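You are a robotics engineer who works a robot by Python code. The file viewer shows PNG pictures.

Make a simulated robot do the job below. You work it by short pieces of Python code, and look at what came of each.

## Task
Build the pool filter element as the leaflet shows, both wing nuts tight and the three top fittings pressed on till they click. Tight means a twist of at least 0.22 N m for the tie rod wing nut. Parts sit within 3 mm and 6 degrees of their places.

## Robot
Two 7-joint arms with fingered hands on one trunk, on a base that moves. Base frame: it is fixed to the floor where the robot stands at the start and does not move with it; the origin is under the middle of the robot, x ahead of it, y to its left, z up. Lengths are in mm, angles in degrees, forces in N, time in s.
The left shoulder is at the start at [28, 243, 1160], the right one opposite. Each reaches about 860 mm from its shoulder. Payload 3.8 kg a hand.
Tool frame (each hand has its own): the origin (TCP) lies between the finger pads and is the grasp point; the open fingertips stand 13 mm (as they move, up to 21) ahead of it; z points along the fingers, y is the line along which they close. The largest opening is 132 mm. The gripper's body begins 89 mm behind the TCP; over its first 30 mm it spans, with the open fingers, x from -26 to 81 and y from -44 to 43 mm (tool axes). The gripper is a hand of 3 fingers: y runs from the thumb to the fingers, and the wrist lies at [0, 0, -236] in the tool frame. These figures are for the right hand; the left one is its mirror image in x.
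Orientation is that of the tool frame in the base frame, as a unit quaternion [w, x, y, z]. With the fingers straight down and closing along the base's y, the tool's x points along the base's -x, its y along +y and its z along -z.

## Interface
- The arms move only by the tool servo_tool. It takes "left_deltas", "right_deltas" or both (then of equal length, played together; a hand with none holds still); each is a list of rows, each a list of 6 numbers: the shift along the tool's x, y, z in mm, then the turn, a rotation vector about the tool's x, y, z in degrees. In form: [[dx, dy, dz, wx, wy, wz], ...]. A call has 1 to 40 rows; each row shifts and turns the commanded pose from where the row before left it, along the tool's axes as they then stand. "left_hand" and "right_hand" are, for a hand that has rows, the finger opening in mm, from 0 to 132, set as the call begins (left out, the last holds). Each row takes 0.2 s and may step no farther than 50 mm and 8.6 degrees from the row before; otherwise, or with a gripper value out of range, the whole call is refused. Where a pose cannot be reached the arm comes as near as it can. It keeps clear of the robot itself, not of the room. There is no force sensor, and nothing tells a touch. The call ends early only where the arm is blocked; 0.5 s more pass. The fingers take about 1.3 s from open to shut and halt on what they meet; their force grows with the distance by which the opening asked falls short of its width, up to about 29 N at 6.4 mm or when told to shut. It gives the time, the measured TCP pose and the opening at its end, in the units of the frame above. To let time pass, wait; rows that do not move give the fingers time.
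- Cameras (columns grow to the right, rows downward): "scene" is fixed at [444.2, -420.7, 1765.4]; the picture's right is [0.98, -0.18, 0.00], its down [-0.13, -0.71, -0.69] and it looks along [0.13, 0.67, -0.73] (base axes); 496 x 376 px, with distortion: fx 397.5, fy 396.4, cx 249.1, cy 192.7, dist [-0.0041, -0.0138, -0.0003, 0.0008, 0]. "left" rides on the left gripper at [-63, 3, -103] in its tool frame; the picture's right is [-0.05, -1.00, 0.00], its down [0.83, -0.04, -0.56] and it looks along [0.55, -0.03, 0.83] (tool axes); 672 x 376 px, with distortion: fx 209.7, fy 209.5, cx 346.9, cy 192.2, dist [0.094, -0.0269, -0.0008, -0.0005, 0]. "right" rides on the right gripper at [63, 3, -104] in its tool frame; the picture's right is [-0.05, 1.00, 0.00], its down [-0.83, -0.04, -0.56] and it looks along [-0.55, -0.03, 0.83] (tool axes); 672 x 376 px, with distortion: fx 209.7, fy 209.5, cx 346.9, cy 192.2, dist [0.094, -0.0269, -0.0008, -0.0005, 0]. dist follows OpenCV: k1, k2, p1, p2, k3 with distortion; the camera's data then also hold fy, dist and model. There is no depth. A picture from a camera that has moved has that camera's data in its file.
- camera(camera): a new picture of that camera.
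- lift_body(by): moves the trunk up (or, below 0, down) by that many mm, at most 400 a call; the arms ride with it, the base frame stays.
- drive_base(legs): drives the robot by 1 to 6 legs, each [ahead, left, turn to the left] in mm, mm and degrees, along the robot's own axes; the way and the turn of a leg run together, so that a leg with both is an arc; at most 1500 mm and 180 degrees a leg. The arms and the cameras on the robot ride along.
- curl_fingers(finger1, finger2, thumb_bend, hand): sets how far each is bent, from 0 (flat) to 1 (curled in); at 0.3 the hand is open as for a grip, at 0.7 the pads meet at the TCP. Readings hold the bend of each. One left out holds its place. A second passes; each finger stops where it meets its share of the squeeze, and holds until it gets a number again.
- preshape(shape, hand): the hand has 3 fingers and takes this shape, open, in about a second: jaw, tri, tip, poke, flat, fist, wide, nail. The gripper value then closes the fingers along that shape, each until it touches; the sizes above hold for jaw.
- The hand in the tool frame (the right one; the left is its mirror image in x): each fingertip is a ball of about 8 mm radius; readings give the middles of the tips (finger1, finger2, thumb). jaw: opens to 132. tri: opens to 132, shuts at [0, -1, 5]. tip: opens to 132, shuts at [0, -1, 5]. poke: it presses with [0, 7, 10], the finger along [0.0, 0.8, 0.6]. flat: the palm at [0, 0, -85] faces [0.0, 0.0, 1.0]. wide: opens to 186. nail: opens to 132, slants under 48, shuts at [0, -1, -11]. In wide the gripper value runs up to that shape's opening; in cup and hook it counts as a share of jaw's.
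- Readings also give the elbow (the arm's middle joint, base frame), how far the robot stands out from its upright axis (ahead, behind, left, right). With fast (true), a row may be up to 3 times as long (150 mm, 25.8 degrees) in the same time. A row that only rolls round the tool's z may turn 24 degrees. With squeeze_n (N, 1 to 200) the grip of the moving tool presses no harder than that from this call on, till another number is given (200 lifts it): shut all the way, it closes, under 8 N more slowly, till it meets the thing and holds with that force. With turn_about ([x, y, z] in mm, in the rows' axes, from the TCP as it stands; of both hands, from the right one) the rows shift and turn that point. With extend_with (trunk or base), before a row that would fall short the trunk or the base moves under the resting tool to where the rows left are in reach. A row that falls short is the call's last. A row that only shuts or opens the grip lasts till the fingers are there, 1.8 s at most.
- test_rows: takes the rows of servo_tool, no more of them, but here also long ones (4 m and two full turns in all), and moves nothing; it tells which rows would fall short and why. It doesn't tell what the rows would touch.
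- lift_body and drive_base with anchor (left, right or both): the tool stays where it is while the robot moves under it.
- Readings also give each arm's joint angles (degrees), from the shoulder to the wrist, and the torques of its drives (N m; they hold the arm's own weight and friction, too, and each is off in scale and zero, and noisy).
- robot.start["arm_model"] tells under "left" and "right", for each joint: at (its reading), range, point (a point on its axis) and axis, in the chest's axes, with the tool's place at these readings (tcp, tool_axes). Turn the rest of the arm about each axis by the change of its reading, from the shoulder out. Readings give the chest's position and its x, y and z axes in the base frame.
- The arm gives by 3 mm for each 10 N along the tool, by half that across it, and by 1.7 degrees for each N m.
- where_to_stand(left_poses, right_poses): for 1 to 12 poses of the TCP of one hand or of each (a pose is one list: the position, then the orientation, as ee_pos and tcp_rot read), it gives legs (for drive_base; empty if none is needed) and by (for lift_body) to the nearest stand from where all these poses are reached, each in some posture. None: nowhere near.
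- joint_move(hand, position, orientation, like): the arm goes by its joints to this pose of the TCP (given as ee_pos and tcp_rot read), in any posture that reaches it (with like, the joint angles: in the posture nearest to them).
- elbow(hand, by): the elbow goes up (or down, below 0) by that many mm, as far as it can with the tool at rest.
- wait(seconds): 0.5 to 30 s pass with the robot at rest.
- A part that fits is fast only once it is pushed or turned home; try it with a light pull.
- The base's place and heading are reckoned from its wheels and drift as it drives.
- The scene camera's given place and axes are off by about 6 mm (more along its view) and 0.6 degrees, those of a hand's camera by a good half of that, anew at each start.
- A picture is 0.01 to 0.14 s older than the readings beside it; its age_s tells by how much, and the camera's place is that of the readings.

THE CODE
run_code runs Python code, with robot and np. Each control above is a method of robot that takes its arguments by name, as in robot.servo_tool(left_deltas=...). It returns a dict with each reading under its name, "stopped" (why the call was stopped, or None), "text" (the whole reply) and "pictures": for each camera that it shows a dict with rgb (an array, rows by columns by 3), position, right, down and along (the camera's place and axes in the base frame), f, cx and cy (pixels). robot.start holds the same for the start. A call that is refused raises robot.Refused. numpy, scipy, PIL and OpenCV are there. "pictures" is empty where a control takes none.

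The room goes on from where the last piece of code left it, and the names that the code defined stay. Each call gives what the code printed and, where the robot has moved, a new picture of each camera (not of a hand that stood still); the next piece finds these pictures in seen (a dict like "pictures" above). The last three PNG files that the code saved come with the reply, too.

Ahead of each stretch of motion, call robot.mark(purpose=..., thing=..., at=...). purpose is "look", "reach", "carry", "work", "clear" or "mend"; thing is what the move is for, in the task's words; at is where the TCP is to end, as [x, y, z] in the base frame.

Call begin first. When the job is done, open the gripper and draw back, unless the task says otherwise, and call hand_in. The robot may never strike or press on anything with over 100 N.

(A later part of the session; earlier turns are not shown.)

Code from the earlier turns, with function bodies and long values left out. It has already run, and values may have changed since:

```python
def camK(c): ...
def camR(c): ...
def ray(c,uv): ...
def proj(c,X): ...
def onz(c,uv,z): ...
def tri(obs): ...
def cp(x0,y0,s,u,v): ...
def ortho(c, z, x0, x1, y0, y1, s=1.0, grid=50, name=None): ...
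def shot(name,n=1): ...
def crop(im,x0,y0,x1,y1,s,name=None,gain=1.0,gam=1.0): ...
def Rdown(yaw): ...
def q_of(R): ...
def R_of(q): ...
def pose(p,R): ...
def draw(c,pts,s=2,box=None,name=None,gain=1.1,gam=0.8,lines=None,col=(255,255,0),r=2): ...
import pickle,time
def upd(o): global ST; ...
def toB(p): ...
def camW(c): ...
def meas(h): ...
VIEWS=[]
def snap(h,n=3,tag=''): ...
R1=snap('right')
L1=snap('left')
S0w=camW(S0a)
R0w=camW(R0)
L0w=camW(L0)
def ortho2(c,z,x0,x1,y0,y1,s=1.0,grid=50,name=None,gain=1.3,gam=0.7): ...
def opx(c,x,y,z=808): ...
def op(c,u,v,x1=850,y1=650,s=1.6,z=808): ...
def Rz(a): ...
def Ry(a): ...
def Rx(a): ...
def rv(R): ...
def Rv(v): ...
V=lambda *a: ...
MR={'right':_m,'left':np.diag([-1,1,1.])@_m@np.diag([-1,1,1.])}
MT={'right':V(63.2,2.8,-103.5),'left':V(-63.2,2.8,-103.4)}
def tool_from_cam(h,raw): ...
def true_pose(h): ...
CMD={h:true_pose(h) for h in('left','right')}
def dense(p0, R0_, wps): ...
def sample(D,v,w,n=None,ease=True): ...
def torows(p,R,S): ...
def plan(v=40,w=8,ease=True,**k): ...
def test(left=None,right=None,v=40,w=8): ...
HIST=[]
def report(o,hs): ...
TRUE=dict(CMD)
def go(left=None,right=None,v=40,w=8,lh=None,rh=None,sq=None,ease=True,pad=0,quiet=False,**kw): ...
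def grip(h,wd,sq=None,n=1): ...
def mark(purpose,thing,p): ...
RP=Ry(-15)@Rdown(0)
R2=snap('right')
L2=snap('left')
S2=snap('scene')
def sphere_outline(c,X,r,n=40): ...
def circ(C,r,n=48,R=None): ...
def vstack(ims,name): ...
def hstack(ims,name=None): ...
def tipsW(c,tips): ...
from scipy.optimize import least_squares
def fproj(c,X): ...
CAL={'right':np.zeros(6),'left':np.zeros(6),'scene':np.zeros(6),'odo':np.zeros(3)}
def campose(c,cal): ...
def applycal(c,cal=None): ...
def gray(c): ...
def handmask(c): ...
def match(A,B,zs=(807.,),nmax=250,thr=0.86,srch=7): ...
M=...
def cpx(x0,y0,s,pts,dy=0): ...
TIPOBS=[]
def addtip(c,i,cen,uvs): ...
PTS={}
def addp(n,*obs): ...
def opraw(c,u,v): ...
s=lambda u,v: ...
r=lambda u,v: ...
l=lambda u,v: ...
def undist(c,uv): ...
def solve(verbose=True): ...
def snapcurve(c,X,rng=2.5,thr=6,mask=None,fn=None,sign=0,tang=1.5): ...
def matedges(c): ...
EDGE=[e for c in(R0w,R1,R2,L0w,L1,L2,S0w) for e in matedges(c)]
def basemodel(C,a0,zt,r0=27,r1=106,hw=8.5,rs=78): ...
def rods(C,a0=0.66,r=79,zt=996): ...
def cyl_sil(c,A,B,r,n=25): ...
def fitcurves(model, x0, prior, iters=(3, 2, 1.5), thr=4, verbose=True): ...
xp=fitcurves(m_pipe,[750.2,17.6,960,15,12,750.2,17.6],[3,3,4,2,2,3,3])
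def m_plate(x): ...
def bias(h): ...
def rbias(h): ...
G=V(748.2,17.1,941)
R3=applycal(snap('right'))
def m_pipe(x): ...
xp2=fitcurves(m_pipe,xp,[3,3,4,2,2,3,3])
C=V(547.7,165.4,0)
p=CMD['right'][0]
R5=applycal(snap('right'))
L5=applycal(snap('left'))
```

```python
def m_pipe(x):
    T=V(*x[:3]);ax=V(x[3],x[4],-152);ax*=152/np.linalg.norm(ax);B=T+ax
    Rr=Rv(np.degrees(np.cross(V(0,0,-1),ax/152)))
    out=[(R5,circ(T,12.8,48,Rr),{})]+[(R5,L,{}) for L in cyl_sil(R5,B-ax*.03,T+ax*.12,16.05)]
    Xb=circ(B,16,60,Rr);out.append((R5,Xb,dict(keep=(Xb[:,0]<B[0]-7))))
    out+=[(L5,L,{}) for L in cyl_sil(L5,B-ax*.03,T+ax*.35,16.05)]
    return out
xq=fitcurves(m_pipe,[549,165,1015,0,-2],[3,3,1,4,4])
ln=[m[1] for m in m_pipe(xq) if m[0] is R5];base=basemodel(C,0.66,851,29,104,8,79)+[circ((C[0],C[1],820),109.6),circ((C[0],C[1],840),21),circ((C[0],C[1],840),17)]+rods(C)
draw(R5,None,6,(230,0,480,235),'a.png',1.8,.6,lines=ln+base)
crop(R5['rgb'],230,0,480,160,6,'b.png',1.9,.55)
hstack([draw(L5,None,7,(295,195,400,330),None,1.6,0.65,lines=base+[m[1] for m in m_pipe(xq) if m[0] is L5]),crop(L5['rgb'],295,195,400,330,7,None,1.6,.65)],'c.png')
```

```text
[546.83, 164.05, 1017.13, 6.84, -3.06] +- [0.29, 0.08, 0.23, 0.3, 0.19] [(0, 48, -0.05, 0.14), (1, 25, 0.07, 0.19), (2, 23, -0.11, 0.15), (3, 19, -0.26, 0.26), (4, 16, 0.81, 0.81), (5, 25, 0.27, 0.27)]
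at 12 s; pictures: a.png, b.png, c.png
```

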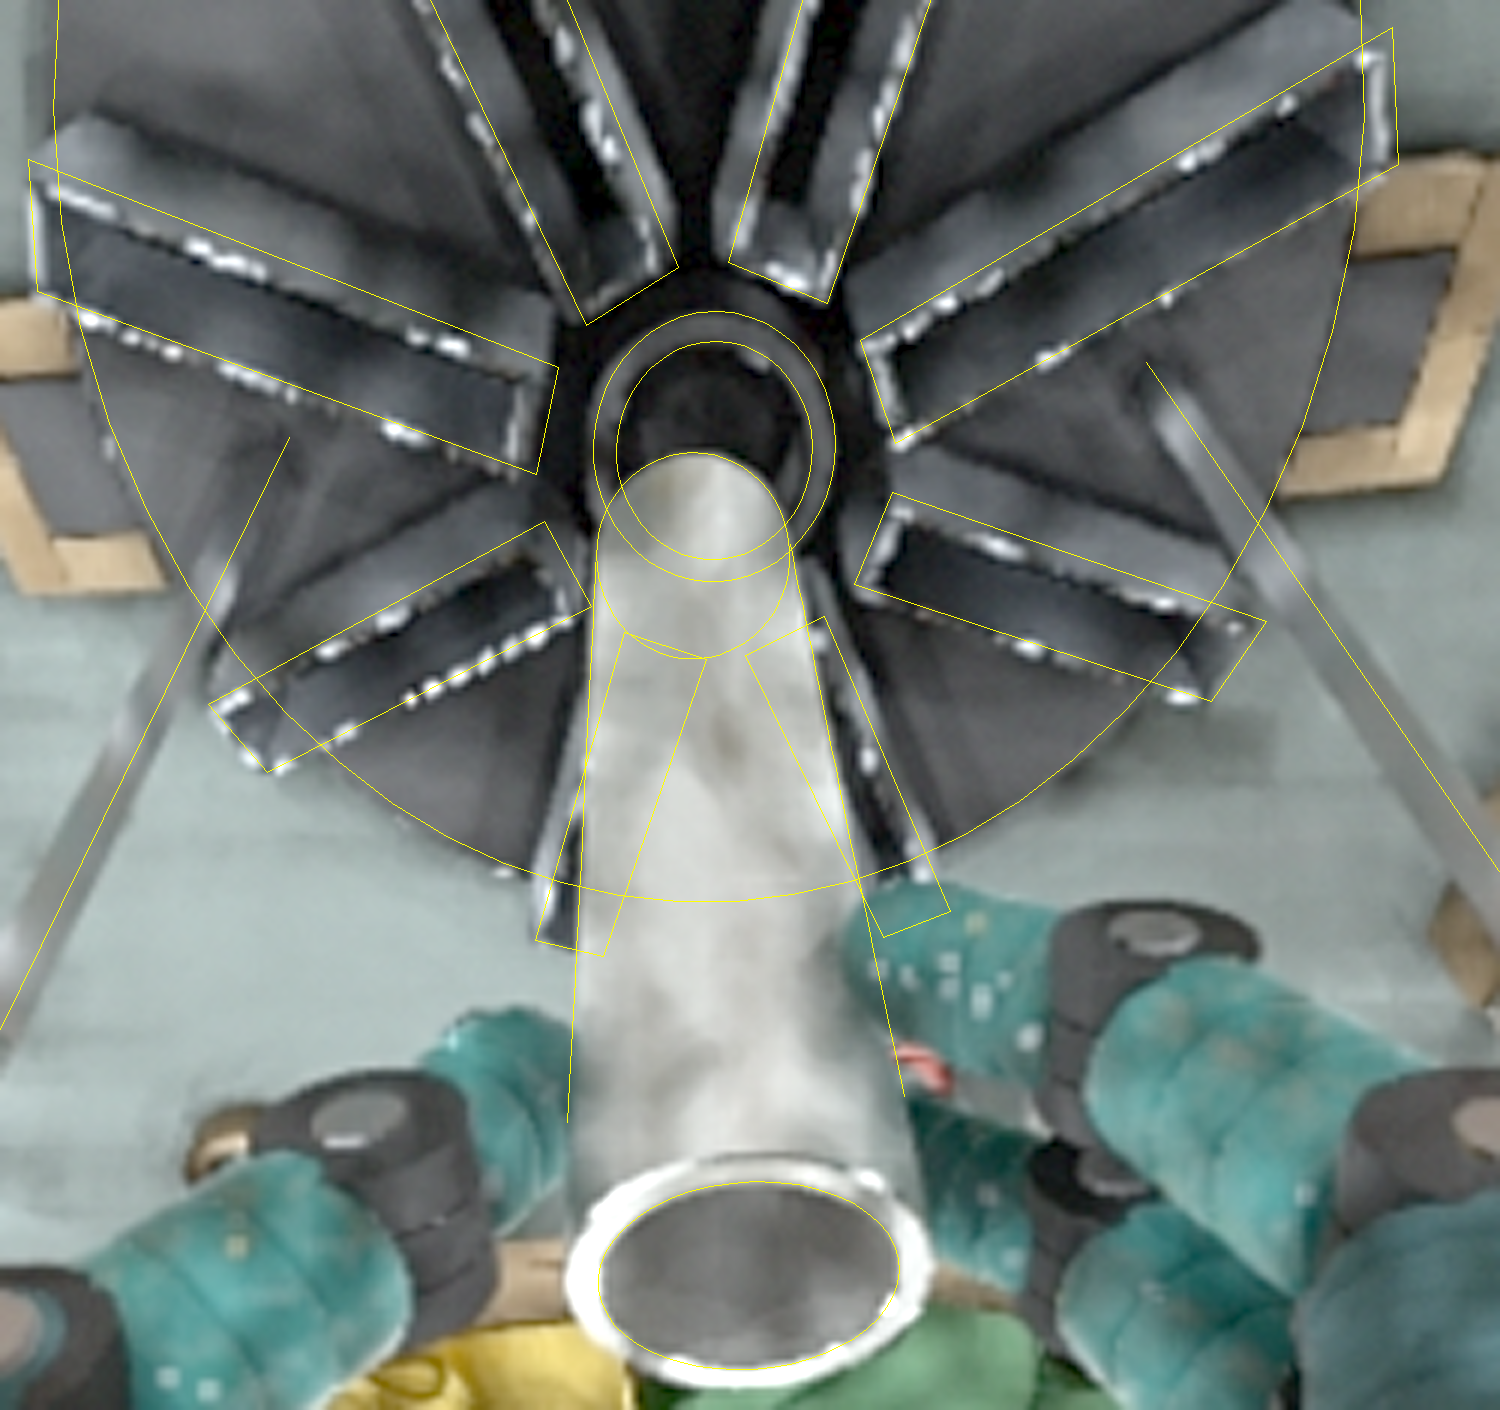

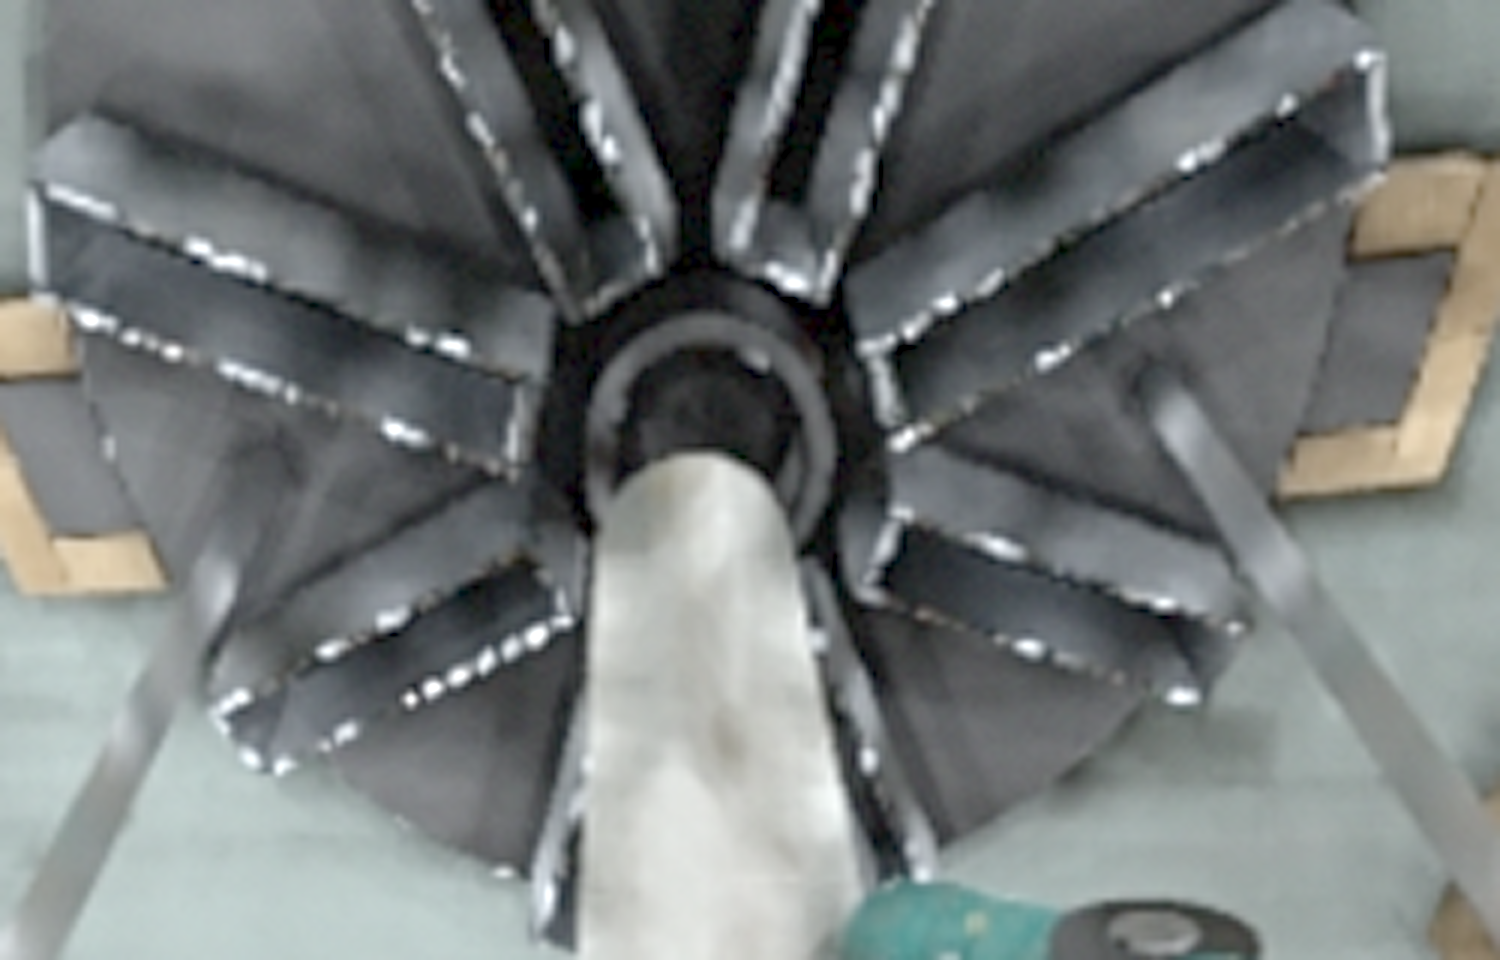

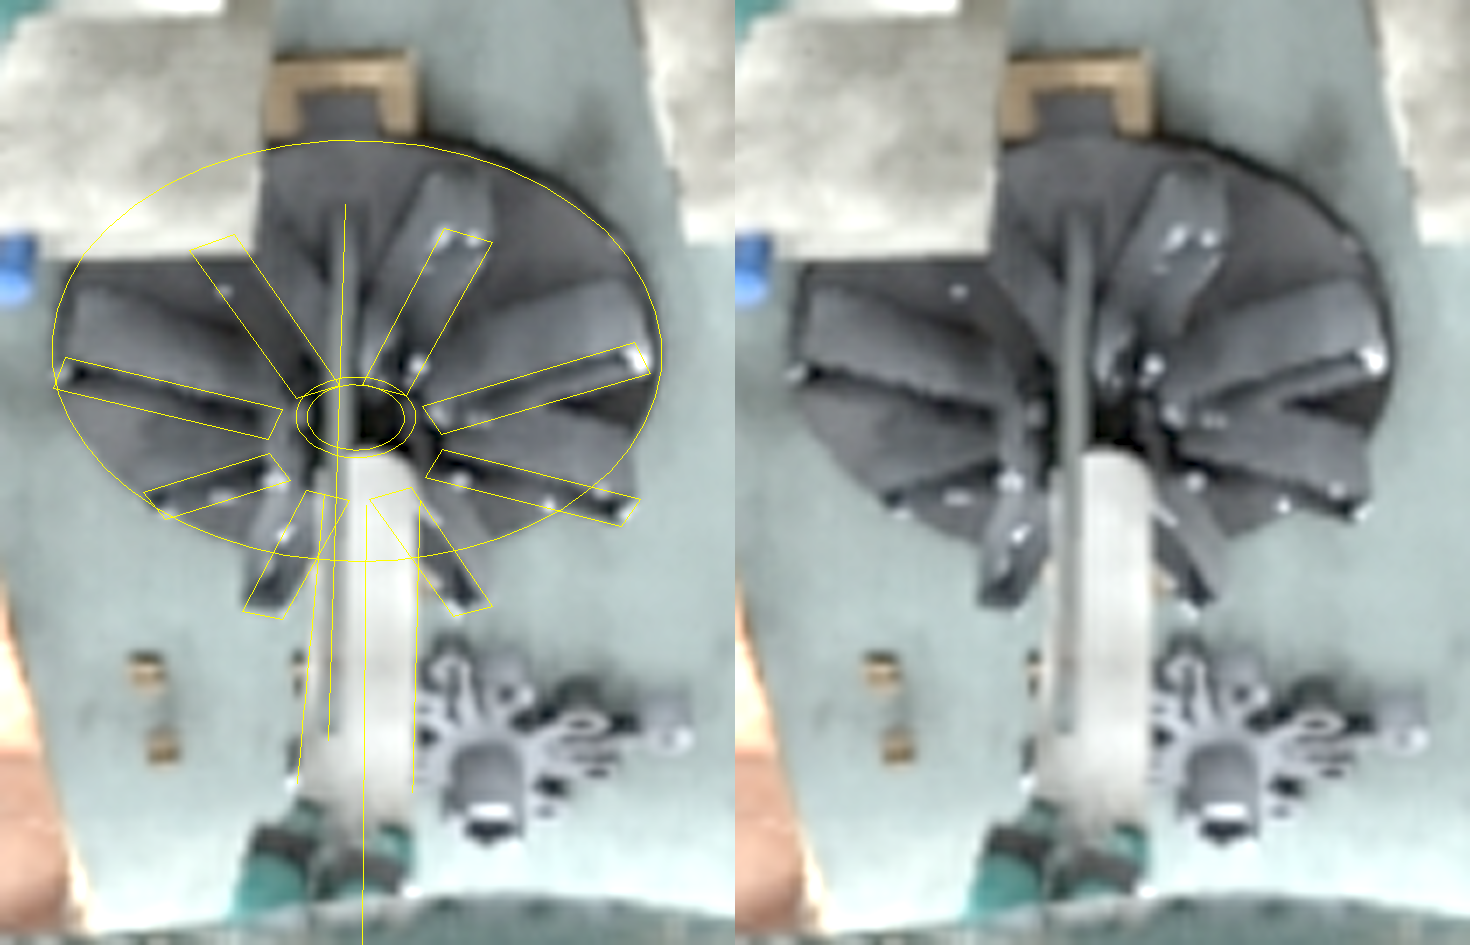

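```python
def addview(c,others,n=400):
    global EDGE
    k=0
    for b in others:
        m=match(c,b,(809.5,0.),n,srch=4);M.extend(m);k+=len(m)
    EDGE+=matedges(c);return k
print(addview(R5,[R1,R2,R0w,L1,L2,S0w,L0w]),addview(R3,[R1,R2,R5,S0w]))
addp('washer1',(R5,V(85.2,164.6)))
PX=solve()
SC=[] # view,k,outer(1)/inner(0),side(+1/-1),uv
def sc(c,org,lst):
    for k,io,u,v in lst: SC.append((c,k,io,cp(*org,u,v)))
sc(R5,(230,0,6),[(5,1,38,185),(5,1,40,297),(5,0,522,382),(5,0,513,470),(6,1,212,712),(6,1,268,772),(6,0,568,622),(2,1,1374,55),(2,1,1384,172),(2,0,866,350),(2,0,900,443),(1,0,902,513),(1,0,870,595),(1,1,1242,628),(1,1,1192,697),(3,0,738,255),(3,0,822,298),(4,0,580,315),(4,0,660,268)])
sc(R1,(240,0,7),[(3,1,893,120),(3,0,712,508),(3,0,785,535),(4,1,485,297),(4,1,548,258),(4,0,615,555),(4,0,668,525),(5,1,255,483),(5,0,578,605),(5,0,565,665),(6,1,322,875),(6,0,590,785),(2,1,1145,465),(2,0,820,590),(2,0,845,645),(1,1,1120,797),(1,1,1088,864),(0,1,905,1048),(0,1,865,1072),(0,0,733,823),(7,1,563,1072),(7,1,615,1085),(7,0,630,818)])
sc(L1,(490,0,7),[(1,1,640,250),(1,1,575,325),(0,0,980,388),(0,0,1045,368),(1,0,900,440)])
sc(R0w,(425,55,7),[(3,1,888,153),(3,1,963,151)])
def corner(x,k,io,sg): return V(x[0],x[1],x[3])+Rz(x[2]+22.5+45*k)@V(x[4] if io==0 else (x[7] if k==4 else x[5]),sg*x[6],0)
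def fb(x): 
    r=[]
    for c,k,io,uv in SC:
        e=[fproj(c,corner(x,k,io,sg))-uv for sg in(1,-1)];r.append(min(e,key=np.linalg.norm))
    return np.concatenate(r)
so=least_squares(fb,[548,165,.66,851,30,103,7,78],loss='soft_l1',f_scale=.5);xb=so.x;print('\n',np.round(xb,2).tolist(),np.sqrt(np.diag(np.linalg.inv(so.jac.T@so.jac))).round(2)*.5)
e=fb(xb).reshape(-1,2)
for c in(R5,R1,L1,R0w):
    m=np.array([s_[0] is c for s_ in SC]);print(c['id'],np.round(e[m].mean(0),2).tolist(),np.round(e[m].std(0),2).tolist())
xq=fitcurves(m_pipe,xq,[3,3,1,4,4])
```

```text
43 34
right [0.85, -0.89, -2.02, -0.21, -0.13, 0.63] +- [0.26, 0.37, 0.63, 0.03, 0.04, 0.04]
left [0.58, 4.13, -8.12, -0.29, 0.21, -0.12] +- [0.28, 0.4, 0.62, 0.05, 0.05, 0.05]
scene [7.82, -1.33, 8.37, -0.03, 0.47, 0.2] +- [1.67, 1.73, 2.28, 0.06, 0.1, 0.06]
odo [2.51, 2.73, 0.2] +- [0.33, 0.48, 0.03]
tip [0.77, -1.03, -0.0, 0.57, 8.19] +- [0.38, 0.61, 0.42, 0.63, 0.14]
mat [812.22, 0.56, -207.24, 202.49, -428.76, 430.82] +- [0.75, 0.05, 0.45, 0.43, 0.88, 0.25]
match med 0.9384128767614118 out 17 tip rms 0.46470649100778927
washer1 [ 663.9 -238.1  815.2] 1.6 | washer2 [468.9 317.2 815. ] 1.1 | rodR [546.7  87.1 997.8] 0.7 | rodL [544.8 244.  999.3] 0.6 | pipe [748.9  17.7 961.4] 3.2 | outlet [744.  274.8 854.6] 1.8 | oring [735.9 206.9 817.8] 0.6 | nut1 [733.6 -81.9 823.7] 0.2 | manA [516.3 -92.1 827.7] 1.8 | manB [673.7 -59.  827.9] 1.1 | man [595.7 -75.5 857.7] 1.6 | N4nip [517.  550.8 964.8] 2.0 | matNL [387.5 594.4 806.1] 0.1 | matFL [795.2 598.  814.9] 0.1 | matFR [ 804.6 -262.3  810.7] 0.8 | 
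edges [(6, 1, np.float64(0.2), np.float64(0.8)), (6, 2, np.float64(-0.0), np.float64(0.3)), (0, 1, np.float64(-0.6), np.float64(0.5)), (0, 2, np.float64(0.9), np.float64(0.4)), (0, 3, np.float64(-0.4), np.float64(0.2)), (3, 1, np.float64(0.3), np.float64(0.6)), (3, 2, np.float64(0.8), np.float64(0.1)), (7, 0, np.float64(-0.2), np.float64(0.5)), (7, 3, np.float64(-0.4), np.float64(0.3)), (1, 0, np.float64(0.2), np.float64(0.7)), (1, 3, np.float64(0.2), np.float64(0.3)), (4, 0, np.float64(0.0), np.float64(0.7)), (4, 1, np.float64(0.1), np.float64(1.6)), (4, 3, np.float64(0.0), np.float64(0.2)), (8, 1, np.float64(-0.5), np.float64(1.3)), (8, 3, np.float64(0.7), np.float64(5.3)), (11, 2, np.float64(-1.2), np.float64(0.3)), (9, 1, np.float64(-0.0), np.float64(0.4)), (9, 2, np.float64(-0.7), np.float64(0.2))]

 [547.4, 165.36, 0.71, 853.12, 31.31, 102.12, 6.74, 81.06] [0.2 0.1 0.1 0.5 0.2 0.2 0.1 0.5]
11 [0.87, -0.62] [0.91, 0.59]
0 [-0.7, 0.74] [0.78, 0.84]
1 [1.51, -0.49] [1.08, 0.64]
6 [-0.63, 0.09] [0.58, 0.07]
[546.08, 164.01, 1018.05, 6.9, -2.78] +- [0.29, 0.08, 0.23, 0.3, 0.19] [(0, 48, -0.06, 0.13), (1, 25, 0.09, 0.21), (2, 24, -0.08, 0.18), (3, 19, -0.19, 0.19), (4, 16, 0.42, 0.78), (5, 25, 0.22, 0.22)]
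at 12 s; pictures: none, as the robot has not moved
```

```python
def campose(c,cal,dv=None):
    h=c['name'];d=cal[h]
    if h=='scene':
        return c['raw']['position']+d[:3],camR(c['raw'])@Rv(d[3:]).T
    if 'tool' not in c: c['tool']=tool_from_cam(h,c['raw'])
    p,R=c['tool']
    if dv is None: dv=c.get('dv',np.zeros(6))
    p=p+dv[:3];R=Rv(dv[3:])@R
    if c.get('pre'):
        o=cal['odo'];Z=Rz(o[2]);p=Z@(p-V(500,200,0))+V(500+o[0],200+o[1],0);R=Z@R
    return p+R@(MT[h]+d[:3]),MR[h]@Rv(d[3:]).T@R.T
def solve(verbose=True,sp=0.8,sr=0.1):
    tr=[[(m[0],m[2]),(m[1],m[3])] for m in M]+list(PTS.values())
    zpr=np.array([m[4] for m in M]+[-1]*len(PTS),float)
    wt=np.array([1/0.6]*len(M)+[1/0.5]*len(PTS))
    used=sorted({c['id'] for t in tr for c,_ in t}|{e[0]['id'] for e in EDGE}|{s_[0]['id'] for s_ in SC});ui={i:k for k,i in enumerate(used)}
    hv=[i for i in used if VIEWS[i]['name']!='scene'];N0=40
    ti=np.array([i for i,t in enumerate(tr) for _ in t]);vi=np.array([ui[c['id']] for t in tr for c,_ in t])
    dc=np.array([undist(c,uv)[0] for t in tr for c,uv in t]);ff=np.array([c['f']/d[2]**1.3 for (c,_),d in zip([o for t in tr for o in t],dc)])
    tipd=[undist(c,uvs) for c,i,cen,uvs in TIPOBS];edd=[undist(c,uvs) for c,i,uvs in EDGE]
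    scd=np.array([undist(c,uv)[0] for c,k,io,uv in SC]);scv=np.array([ui[s_[0]['id']] for s_ in SC]);sck=np.array([s_[1] for s_ in SC]);sci=np.array([s_[2] for s_ in SC])
    scs=np.array([min((1,-1),key=lambda sg:np.linalg.norm(fproj(c,corner(xb,k,io,sg))-uv)) for c,k,io,uv in SC])
    def unpack(x): return {'right':x[:6],'left':x[6:12],'scene':x[12:18],'odo':x[18:21]}
    cache={}
    def cpz(i,cal,dv):
        c=VIEWS[i];key=(i,cal[c['name']].tobytes(),cal['odo'].tobytes() if c.get('pre') else 0,None if dv is None else dv.tobytes())
        if key not in cache: cache[key]=campose(c,cal,dv)
        return cache[key]
    def f(x,full=False):
        cal=unpack(x);dvs=dict(zip(hv,x[N0:].reshape(-1,6)));ps=[cpz(i,cal,dvs.get(i)) for i in used]
        OO=np.array([p[0] for p in ps]);MM=np.array([p[1] for p in ps]);O=OO[vi];Ms=MM[vi]
        D=np.einsum('nij,ni->nj',Ms,dc);Pm=np.eye(3)-D[:,:,None]*D[:,None,:];w=np.ones(len(D))
        for it in range(2):
            A=np.zeros((len(tr),3,3));b=np.zeros((len(tr),3));np.add.at(A,ti,Pm*w[:,None,None]);np.add.at(b,ti,np.einsum('nij,nj->ni',Pm,O)*w[:,None])
            k=np.where(zpr<0,0,1e-4 if it==0 else np.where(zpr>0,1/64.,1/225.));A[:,2,2]+=k;b[:,2]+=k*zpr
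            X=np.linalg.solve(A,b[...,None])[...,0];dist=np.linalg.norm(X[ti]-O,axis=1);w=(ff*wt[ti]/dist)**2
        e=np.einsum('nij,nj->ni',Pm,X[ti]-O)*np.sqrt(w)[:,None]
        en=np.sqrt(np.bincount(ti,(e**2).sum(1)));rob=1/np.sqrt(1+(en/2.)**2);rob[len(M):]=np.maximum(rob[len(M):],.6)
        res=[(e*rob[ti][:,None]).ravel()];tres=[];Mt={h:MR[h]@Rv(cal[h][3:]).T for h in MR}
        for (c,i,cen,uvs),d in zip(TIPOBS,tipd):
            dd=cal[c['name']];Dt=d@Mt[c['name']];o=MT[c['name']]+dd[:3]
            ce=cen+(V(0,-x[21],x[22]) if i<2 else V(0,x[23],x[24]));v=ce-o
            q=np.linalg.norm(v-(Dt@v)[:,None]*Dt,axis=1)-x[25];tres.append(q);res.append(q/0.6)
        eres=[];Z=Rz(x[27])
        for (c,i,uvs),d in zip(EDGE,edd):
            o,Mx=ps[ui[c['id']]];Dw=d@Mx;t=(x[26]-o[2])/Dw[:,2];Y=(o+Dw*t[:,None]-V(600,166,0))@Z
            q=(Y[:,i//2]-x[28+i]);eres.append(q);q=q/(t/c['f']*1.0);res.append(q/np.sqrt(1+(q/1.5)**2))
        b_=x[32:40];a=np.radians(b_[2]+22.5+45*sck);r_=np.where(sci==0,b_[4],np.where(sck==4,b_[7],b_[5]));l_=scs*b_[6]
        Y=np.c_[b_[0]+r_*np.cos(a)-l_*np.sin(a),b_[1]+r_*np.sin(a)+l_*np.cos(a),0*a+b_[3]]-OO[scv]
        Q=np.einsum('nij,nj->ni',MM[scv],Y);q=(Q[:,:2]/Q[:,2:]-scd[:,:2]/scd[:,2:])*210/0.75;res.append((q/(1+(q/2)**2)**.3).ravel())
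        res+=[x[0:3]/3,x[3:6]/.35,x[6:9]/3,x[9:12]/.35,x[12:15]/7,x[15:18]/.6,x[18:21]/V(6,6,.5),x[21:25]/1.,[(x[25]-8)/.4],(x[26:32]-XS[26:32])/20,(x[N0:].reshape(-1,6)/V(sp,sp,sp,sr,sr,sr)).ravel()]
        if full: return X,en,tres,eres
        return np.concatenate(res)
    so=least_squares(f,np.r_[XS[:32],xb,np.concatenate([VIEWS[i].get('dv',np.zeros(6)) for i in hv])],x_scale='jac',max_nfev=12);x=so.x
    sd=np.sqrt(np.diag(np.linalg.inv(so.jac.T@so.jac)))
    globals()['XS']=x[:32].copy();globals()['xb']=x[32:40].copy();CAL.update(unpack(x.copy()))
    for i,dv in zip(hv,x[N0:].reshape(-1,6)): VIEWS[i]['dv']=dv.copy()
    for c in VIEWS: applycal(c)
    X,en,tres,eres=f(x,True)
    if verbose:
        for n,a,b in(('right',0,6),('left',6,12),('scene',12,18),('odo',18,21),('tip',21,26),('mat',26,32),('base',32,40)): print(n,np.round(x[a:b],2).tolist(),'+-',np.round(sd[a:b],2).tolist())
        print('match med',np.median(en[:len(M)]),'out',(en[:len(M)]>4).sum(),'tip rms',np.sqrt(np.mean(np.concatenate(tres)**2)))
        for i in hv: print(i,VIEWS[i]['name'],np.round(VIEWS[i]['dv'],2).tolist())
        for n,Xi,e in zip(PTS,X[len(M):],en[len(M):]): print(n,Xi,round(e,1),end=' | ')
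        print()
    return dict(zip(PTS,X[len(M):]))
t0=time.time();PX=solve();print(time.time()-t0)
xq=fitcurves(m_pipe,xq,[3,3,1,4,4])
for h_ in HIST: print(h_[0],np.round(rv(h_[4]@h_[2].T),2).tolist())
```

```text
right [0.41, -0.76, -0.67, -0.15, -0.1, 0.52] +- [0.4, 0.6, 0.79, 0.08, 0.11, 0.09]
left [1.0, 4.43, -6.69, -0.27, 0.16, -0.21] +- [0.39, 0.62, 0.8, 0.08, 0.09, 0.1]
scene [8.18, -3.63, 6.72, -0.04, 0.4, 0.27] +- [2.34, 2.25, 2.78, 0.08, 0.12, 0.1]
odo [2.45, 1.11, 0.16] +- [0.91, 1.02, 0.09]
tip [0.84, -0.13, 0.46, 1.24, 8.17] +- [0.62, 0.68, 0.62, 0.69, 0.17]
mat [808.84, 0.66, -207.56, 204.3, -431.54, 430.99] +- [1.07, 0.09, 0.8, 0.85, 1.41, 0.77]
base [547.47, 165.36, 0.72, 851.53, 31.53, 101.8, 6.74, 80.17] +- [0.59, 0.71, 0.14, 1.08, 0.23, 0.37, 0.14, 0.73]
match med 0.6288251164228589 out 17 tip rms 0.44866449903349237
0 right [0.36, -0.75, 0.08, -0.02, -0.05, -0.09]
1 left [0.02, -0.11, 0.56, -0.04, -0.04, 0.0]
3 right [-0.12, -0.01, 0.14, -0.07, -0.03, 0.04]
4 left [0.05, -0.01, 0.22, -0.02, -0.0, 0.02]
6 right [-0.03, -0.06, 0.17, -0.02, 0.0, -0.01]
7 left [0.07, 0.08, -0.26, 0.05, -0.0, 0.02]
9 right [0.09, 0.31, -0.15, 0.12, 0.01, 0.01]
11 right [-0.55, 0.6, -1.13, 0.02, 0.07, -0.03]
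washer1 [ 665.6 -240.   812. ] 0.7 | washer2 [469.1 316.6 811.9] 0.7 | rodR [547.9  85.9 995.4] 0.4 | rodL [546.  243.8 996.2] 0.2 | pipe [749.7  17.6 960. ] 2.6 | outlet [743.7 273.5 853.8] 1.1 | oring [735.9 205.8 817.2] 0.9 | nut1 [735.2 -83.  820.9] 0.2 | manA [517.3 -93.9 825.3] 2.0 | manB [675.1 -60.6 825.5] 1.2 | man [596.9 -77.2 855.4] 1.9 | N4nip [516.6 550.6 962.6] 1.2 | matNL [387.7 594.  805.2] 0.2 | matFL [796.2 598.3 811.9] 0.1 | matFR [ 806.1 -264.   809.1] 0.9 | 
2.010498523712158
[546.27, 164.96, 1017.61, 6.16, -3.12] +- [0.44, 0.13, 0.26, 0.45, 0.23] [(0, 28, -0.04, 0.37), (1, 24, 0.05, 0.25), (2, 22, -0.04, 0.14), (3, 19, -0.07, 0.12), (4, 15, 0.38, 0.43), (5, 25, -0.12, 0.19)]
left [-0.02, -0.18, 0.07]
right [-0.19, 0.09, -0.01]
right [0.01, 0.02, -0.03]
right [-0.09, 0.03, -0.13]
right [-0.1, -0.1, 0.02]
at 12 s; pictures: none, as the robot has not moved
```

```python
C=V(xb[0],xb[1],0);A0=xb[2]
def rigid(h,Rc,frm,to):
    p,R=CMD[h];return Rc@(p-frm)+to,Rc@R
def align(a,b):
    a=a/np.linalg.norm(a);b=b/np.linalg.norm(b);v=np.cross(a,b);n=np.linalg.norm(v)
    return np.eye(3) if n<1e-9 else Rv(v/n*np.degrees(np.arctan2(n,a@b)))
T=V(*xq[:3]);ax=V(xq[3],xq[4],-152);ax*=152/np.linalg.norm(ax);B=T+ax
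p,R=rigid('right',align(ax,V(0,0,-1)),B,V(C[0],C[1],846))
o=go(right=[(p,R)],v=12,w=2)
R6=applycal(snap('right'));L6=applycal(snap('left'))
R6['dv']=R5['dv'].copy();applycal(R6)
def m_pipe2(x,cR,cL):
    T=V(*x[:3]);ax=V(x[3],x[4],-152);ax*=152/np.linalg.norm(ax);B=T+ax
    Rr=align(V(0,0,-1),ax)
    out=[(cR,circ(T,12.8,48,Rr),{})]+[(cR,L,{}) for L in cyl_sil(cR,B-ax*.03,T+ax*.12,16.05)]
    Xb=circ(B,16,60,Rr);out.append((cR,Xb,dict(keep=(Xb[:,0]<B[0]-7))))
    return out
xq=fitcurves(lambda x:m_pipe2(x,R6,L6),[C[0],C[1],998,0,0],[3,3,1,4,4])
def baselines(): return basemodel(C,A0,xb[3],xb[4],xb[5],xb[6],xb[7])+[circ((C[0],C[1],840),21),circ((C[0],C[1],840),17)]+rods(C,A0)
draw(R6,None,6,(230,0,480,235),'a.png',1.8,.6,lines=[m[1] for m in m_pipe2(xq,R6,L6)]+baselines())
hstack([draw(L6,None,7,(295,195,400,330),None,1.6,0.65,lines=baselines()+cyl_sil(L6,V(C[0],C[1],846),V(C[0],C[1],960),16)),crop(R6['rgb'],310,20,390,130,8,None,1.9,.55)],'c.png')
```

```text
right t=12.4 at [547.7 162.6 975.9] err [ 1.4 -2.2  0.5] rot [-0.02, -0.05, 0.08] read- [-1.6  0.2  0.1] w 25.2 tips [[11.9, 20.5, 4.1], [-12.3, 20.1, 4.7], [-0.1, -20.2, 2.5]]
    j [100.3, 36.6, -69.6, 119.8, 81.4, -93.8, 14.1] tq [12.89, 5.18, 6.86, -0.97, -0.25, -0.12, -0.01] chest [ 177.4  156.8 1165.1]
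[547.59, 164.64, 996.57, 1.17, -0.15] +- [0.32, 0.08, 0.27, 0.3, 0.18] [(0, 48, -0.05, 0.11), (1, 25, 0.16, 0.27), (2, 24, -0.11, 0.16), (3, 20, -0.05, 0.09)]
at 12 s; pictures: scene, right, a.png, c.png
```

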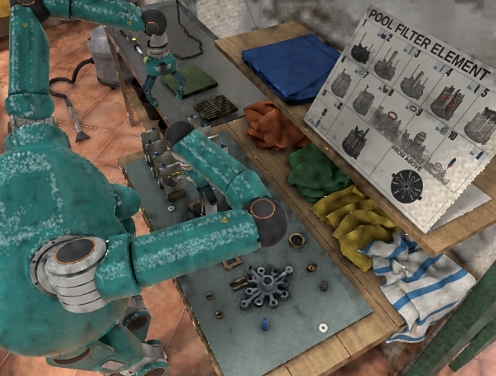

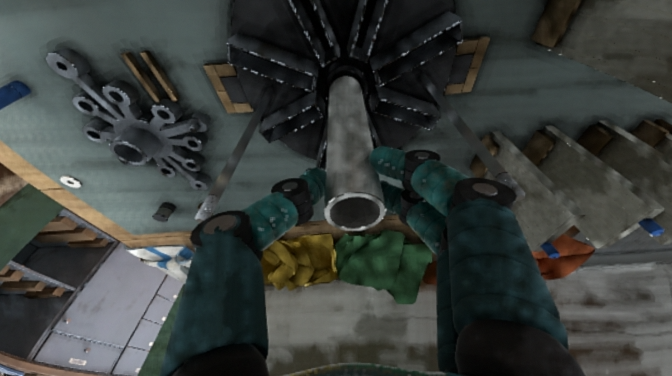

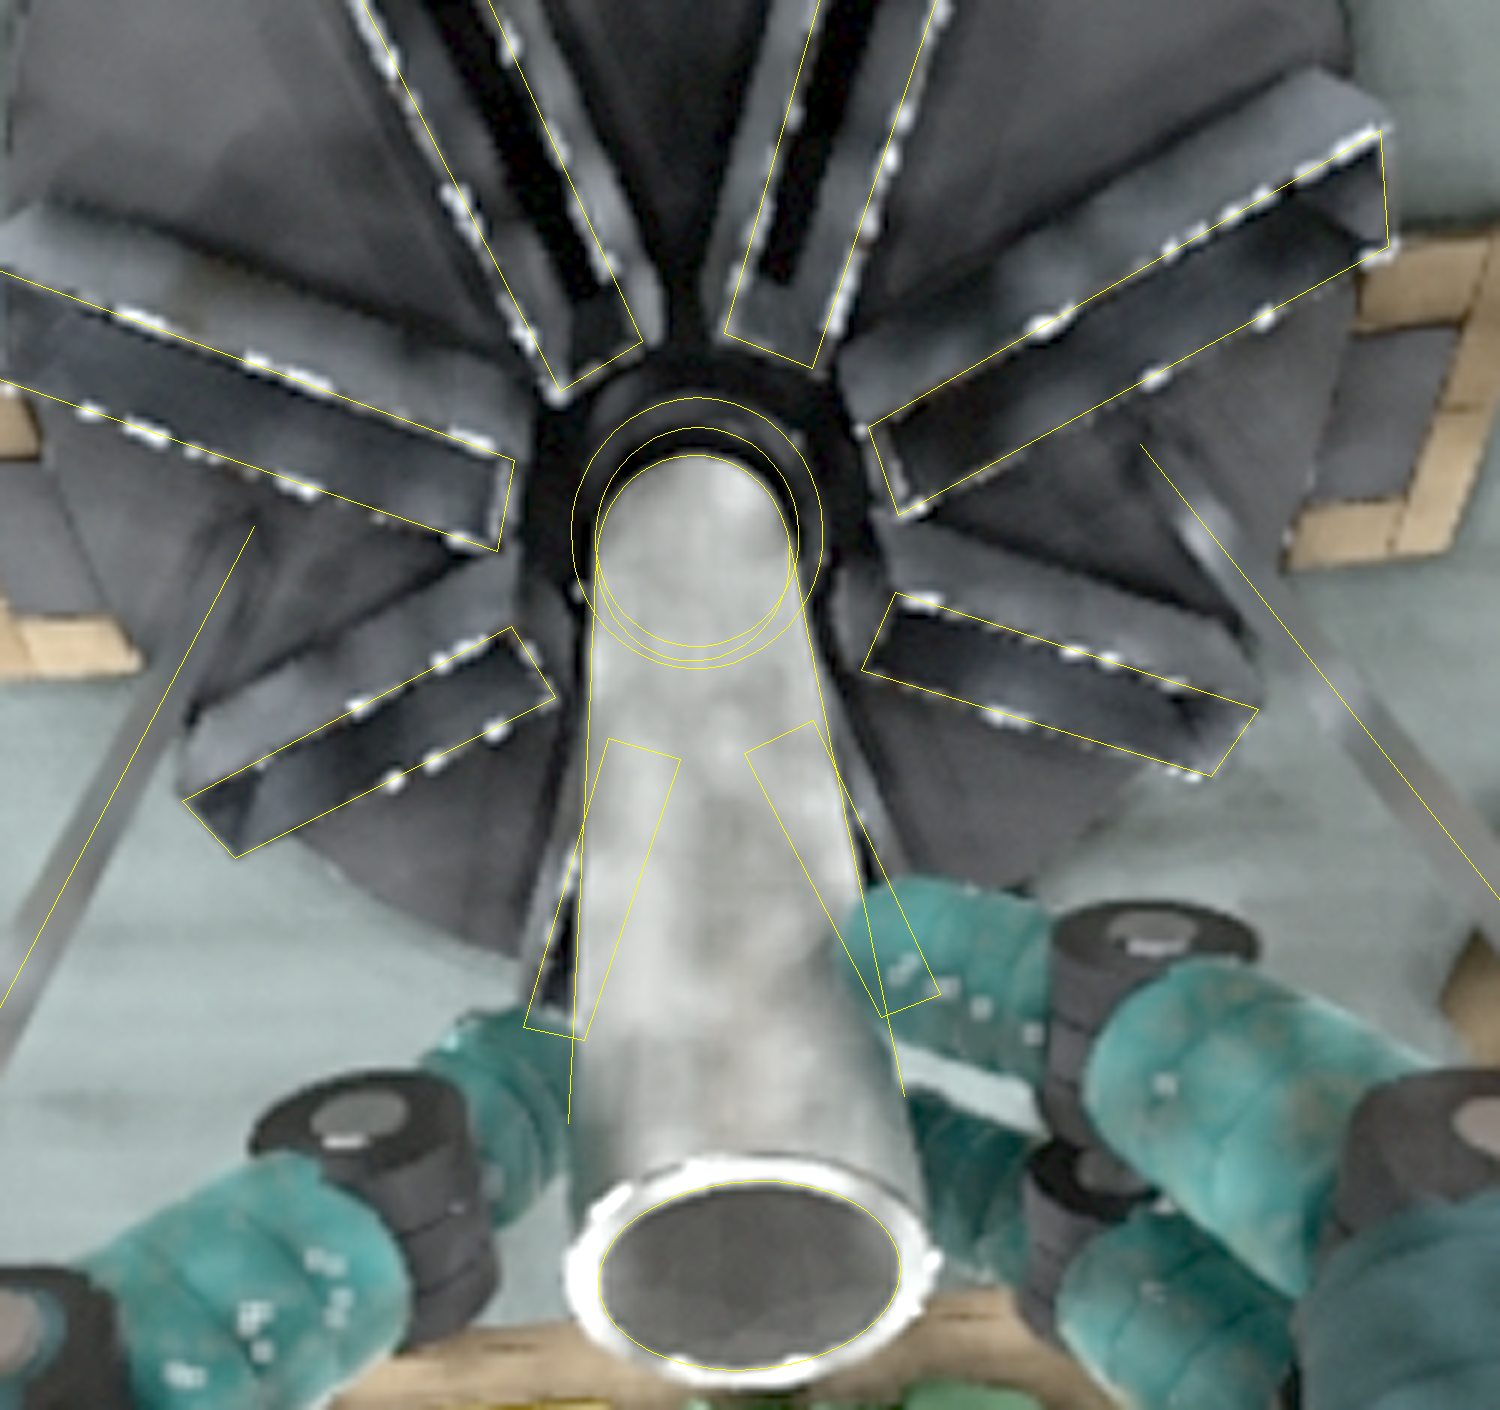

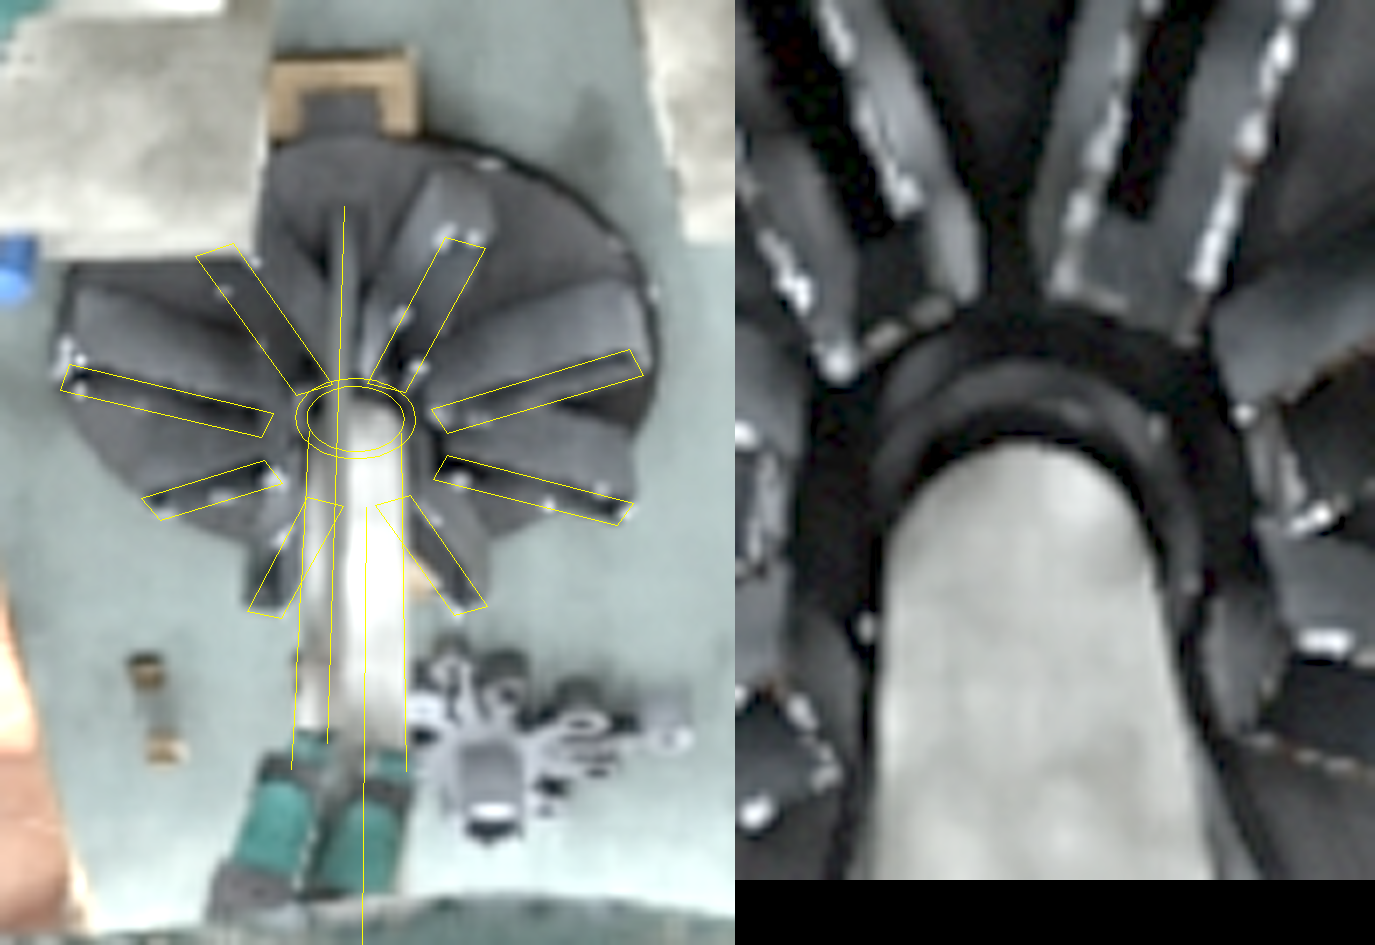

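```python
p,R=CMD['right']
p=p+V(-0.9,0.6,0)
o=go(right=[(p+V(0,0,-2),R,1),(p+V(0,0,-27),R)],v=6,w=2)
R7=applycal(snap('right'));R7['dv']=R5['dv'].copy();applycal(R7)
def m_pipe3(x,cR):
    T=V(*x[:3]);ax=V(x[3],x[4],-152);ax*=152/np.linalg.norm(ax);B=T+ax;Rr=align(V(0,0,-1),ax)
    return [(cR,circ(T,12.8,48,Rr),{})]+[(cR,L,{}) for L in cyl_sil(cR,B-ax*.25,T+ax*.12,16.05)]
xq=fitcurves(lambda x:m_pipe3(x,R7),[C[0],C[1],971,0,0],[3,3,3,4,4])
draw(R7,None,6,(230,0,480,235),'a.png',1.8,.6,lines=[m[1] for m in m_pipe3(xq,R7)]+baselines())
```

```text
right t=13.8 at [546.  164.5 950.4] err [ 0.6 -1.   2. ] rot [0.01, -0.32, -0.05] read- [ 0.5 -0.8 -0.7] w 25.3 tips [[11.9, 20.5, 4.1], [-12.3, 20.1, 4.7], [-0.1, -20.2, 2.5]]
    j [98.0, 35.5, -72.0, 120.0, 77.7, -92.4, 14.9] tq [11.75, 3.87, 5.87, -0.56, -0.09, -0.02, 0.01] chest [ 177.4  156.8 1165.1]
[545.7, 166.59, 971.3, 1.38, -0.42] +- [0.33, 0.08, 0.27, 0.75, 0.24] [(0, 48, 0.03, 0.08), (1, 25, -0.02, 0.18), (2, 21, 0.02, 0.14)]
at 14 s; pictures: scene, right, a.png
```

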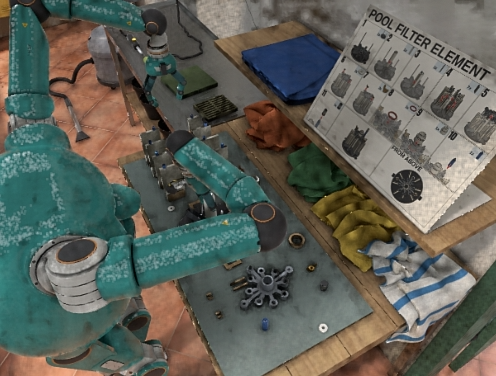

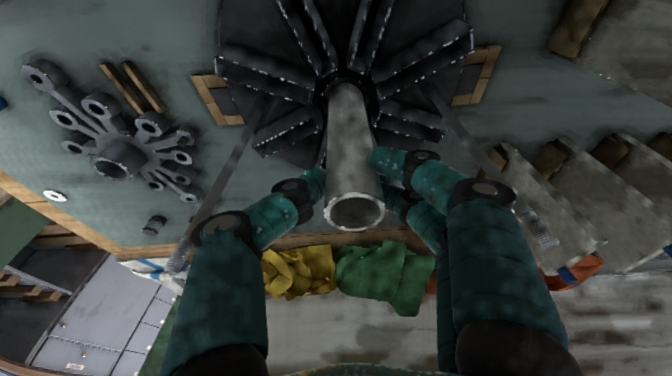

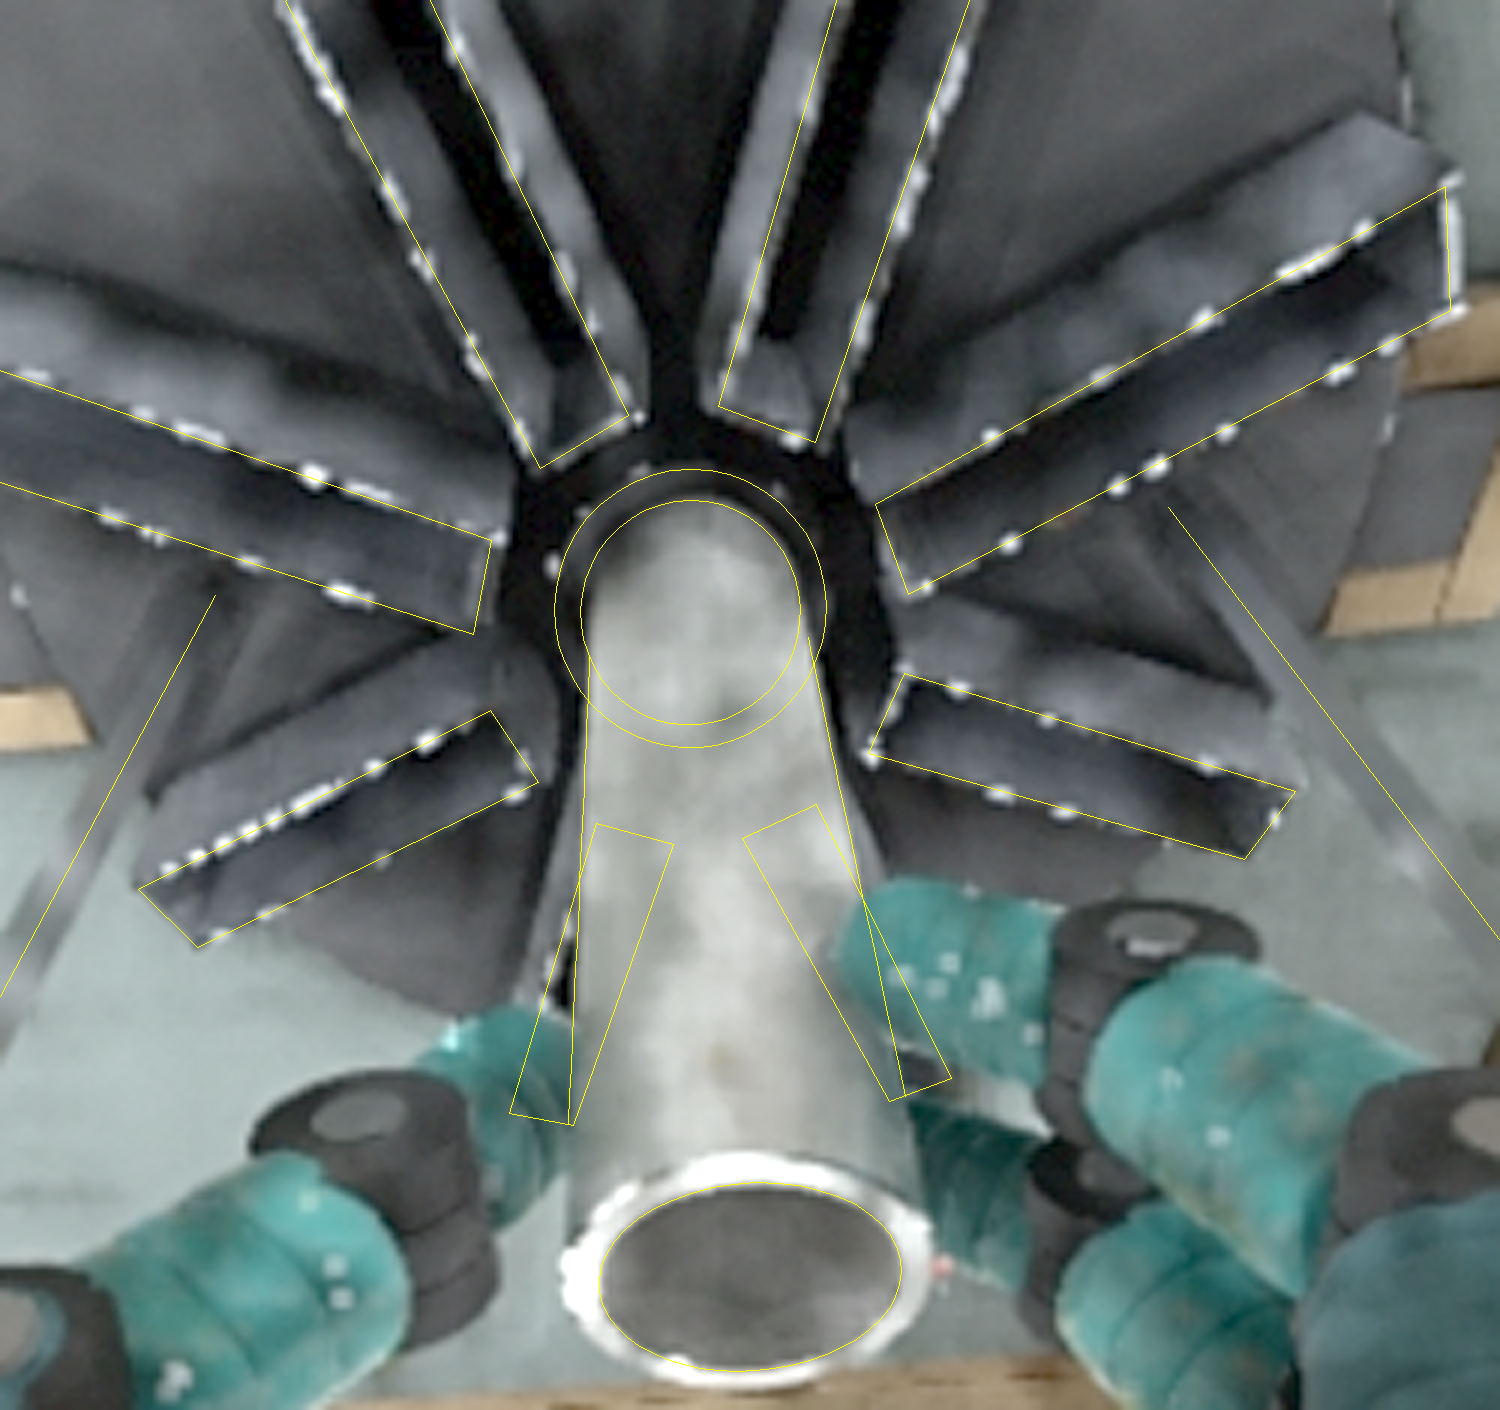

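```python
l2=lambda u,v:(L2,cp(210,10,5,u,v)); l1=lambda u,v:(L1,cp(300,0,4,u,v))
for a,b in (((180,368),(131,612)),((193,422),(163,612)),((520,414),(171,372)),((517,360),(134,372))): print(*tri([l2(*a),l1(*b)]))
for z in (947,):
    print('narrow',[onz(*l2(*a),z) for a in ((1058,333),(1061,389),(1296,360),(1304,309))],onz(*l2(1163,352),963))
    print('F3',[onz(*l2(*a),z) for a in ((953,657),(960,700),(1262,684),(1264,643))],onz(*l2(1207,688),963))
print('narrow nip',tri([l2(1163,352),(R1,cp(400,0,5,1208,872))]))
print('F3 nip',tri([l2(1207,688),(R1,cp(400,0,5,895,960))]))
crop(S2['rgb'],130,110,250,215,11,'a.png',1.3,.7)
```

```text
[466.2 554.2 949.8] [0.4, 0.3]
[465.3 544.5 947.7] [0.2, 0.1]
[531.  545.1 946.1] [0.1, 0.1]
[531.2 554.6 947.3] [0.5, 0.5]
narrow [array([637. , 555.4, 947. ]), array([639.4, 545.8, 947. ]), array([683.2, 548.3, 947. ]), array([682. , 556.7, 947. ])] [651.6 553.2 963. ]
F3 [array([624.9, 491.9, 947. ]), array([627.8, 481.3, 947. ]), array([695.8, 482.4, 947. ]), array([693.5, 492.1, 947. ])] [676.  488.7 963. ]
narrow nip (array([651.2, 553.3, 963.5]), [0.2, 0.2])
F3 nip (array([675. , 489.2, 963.7]), [0.6, 0.4])
at 14 s; pictures: a.png
```

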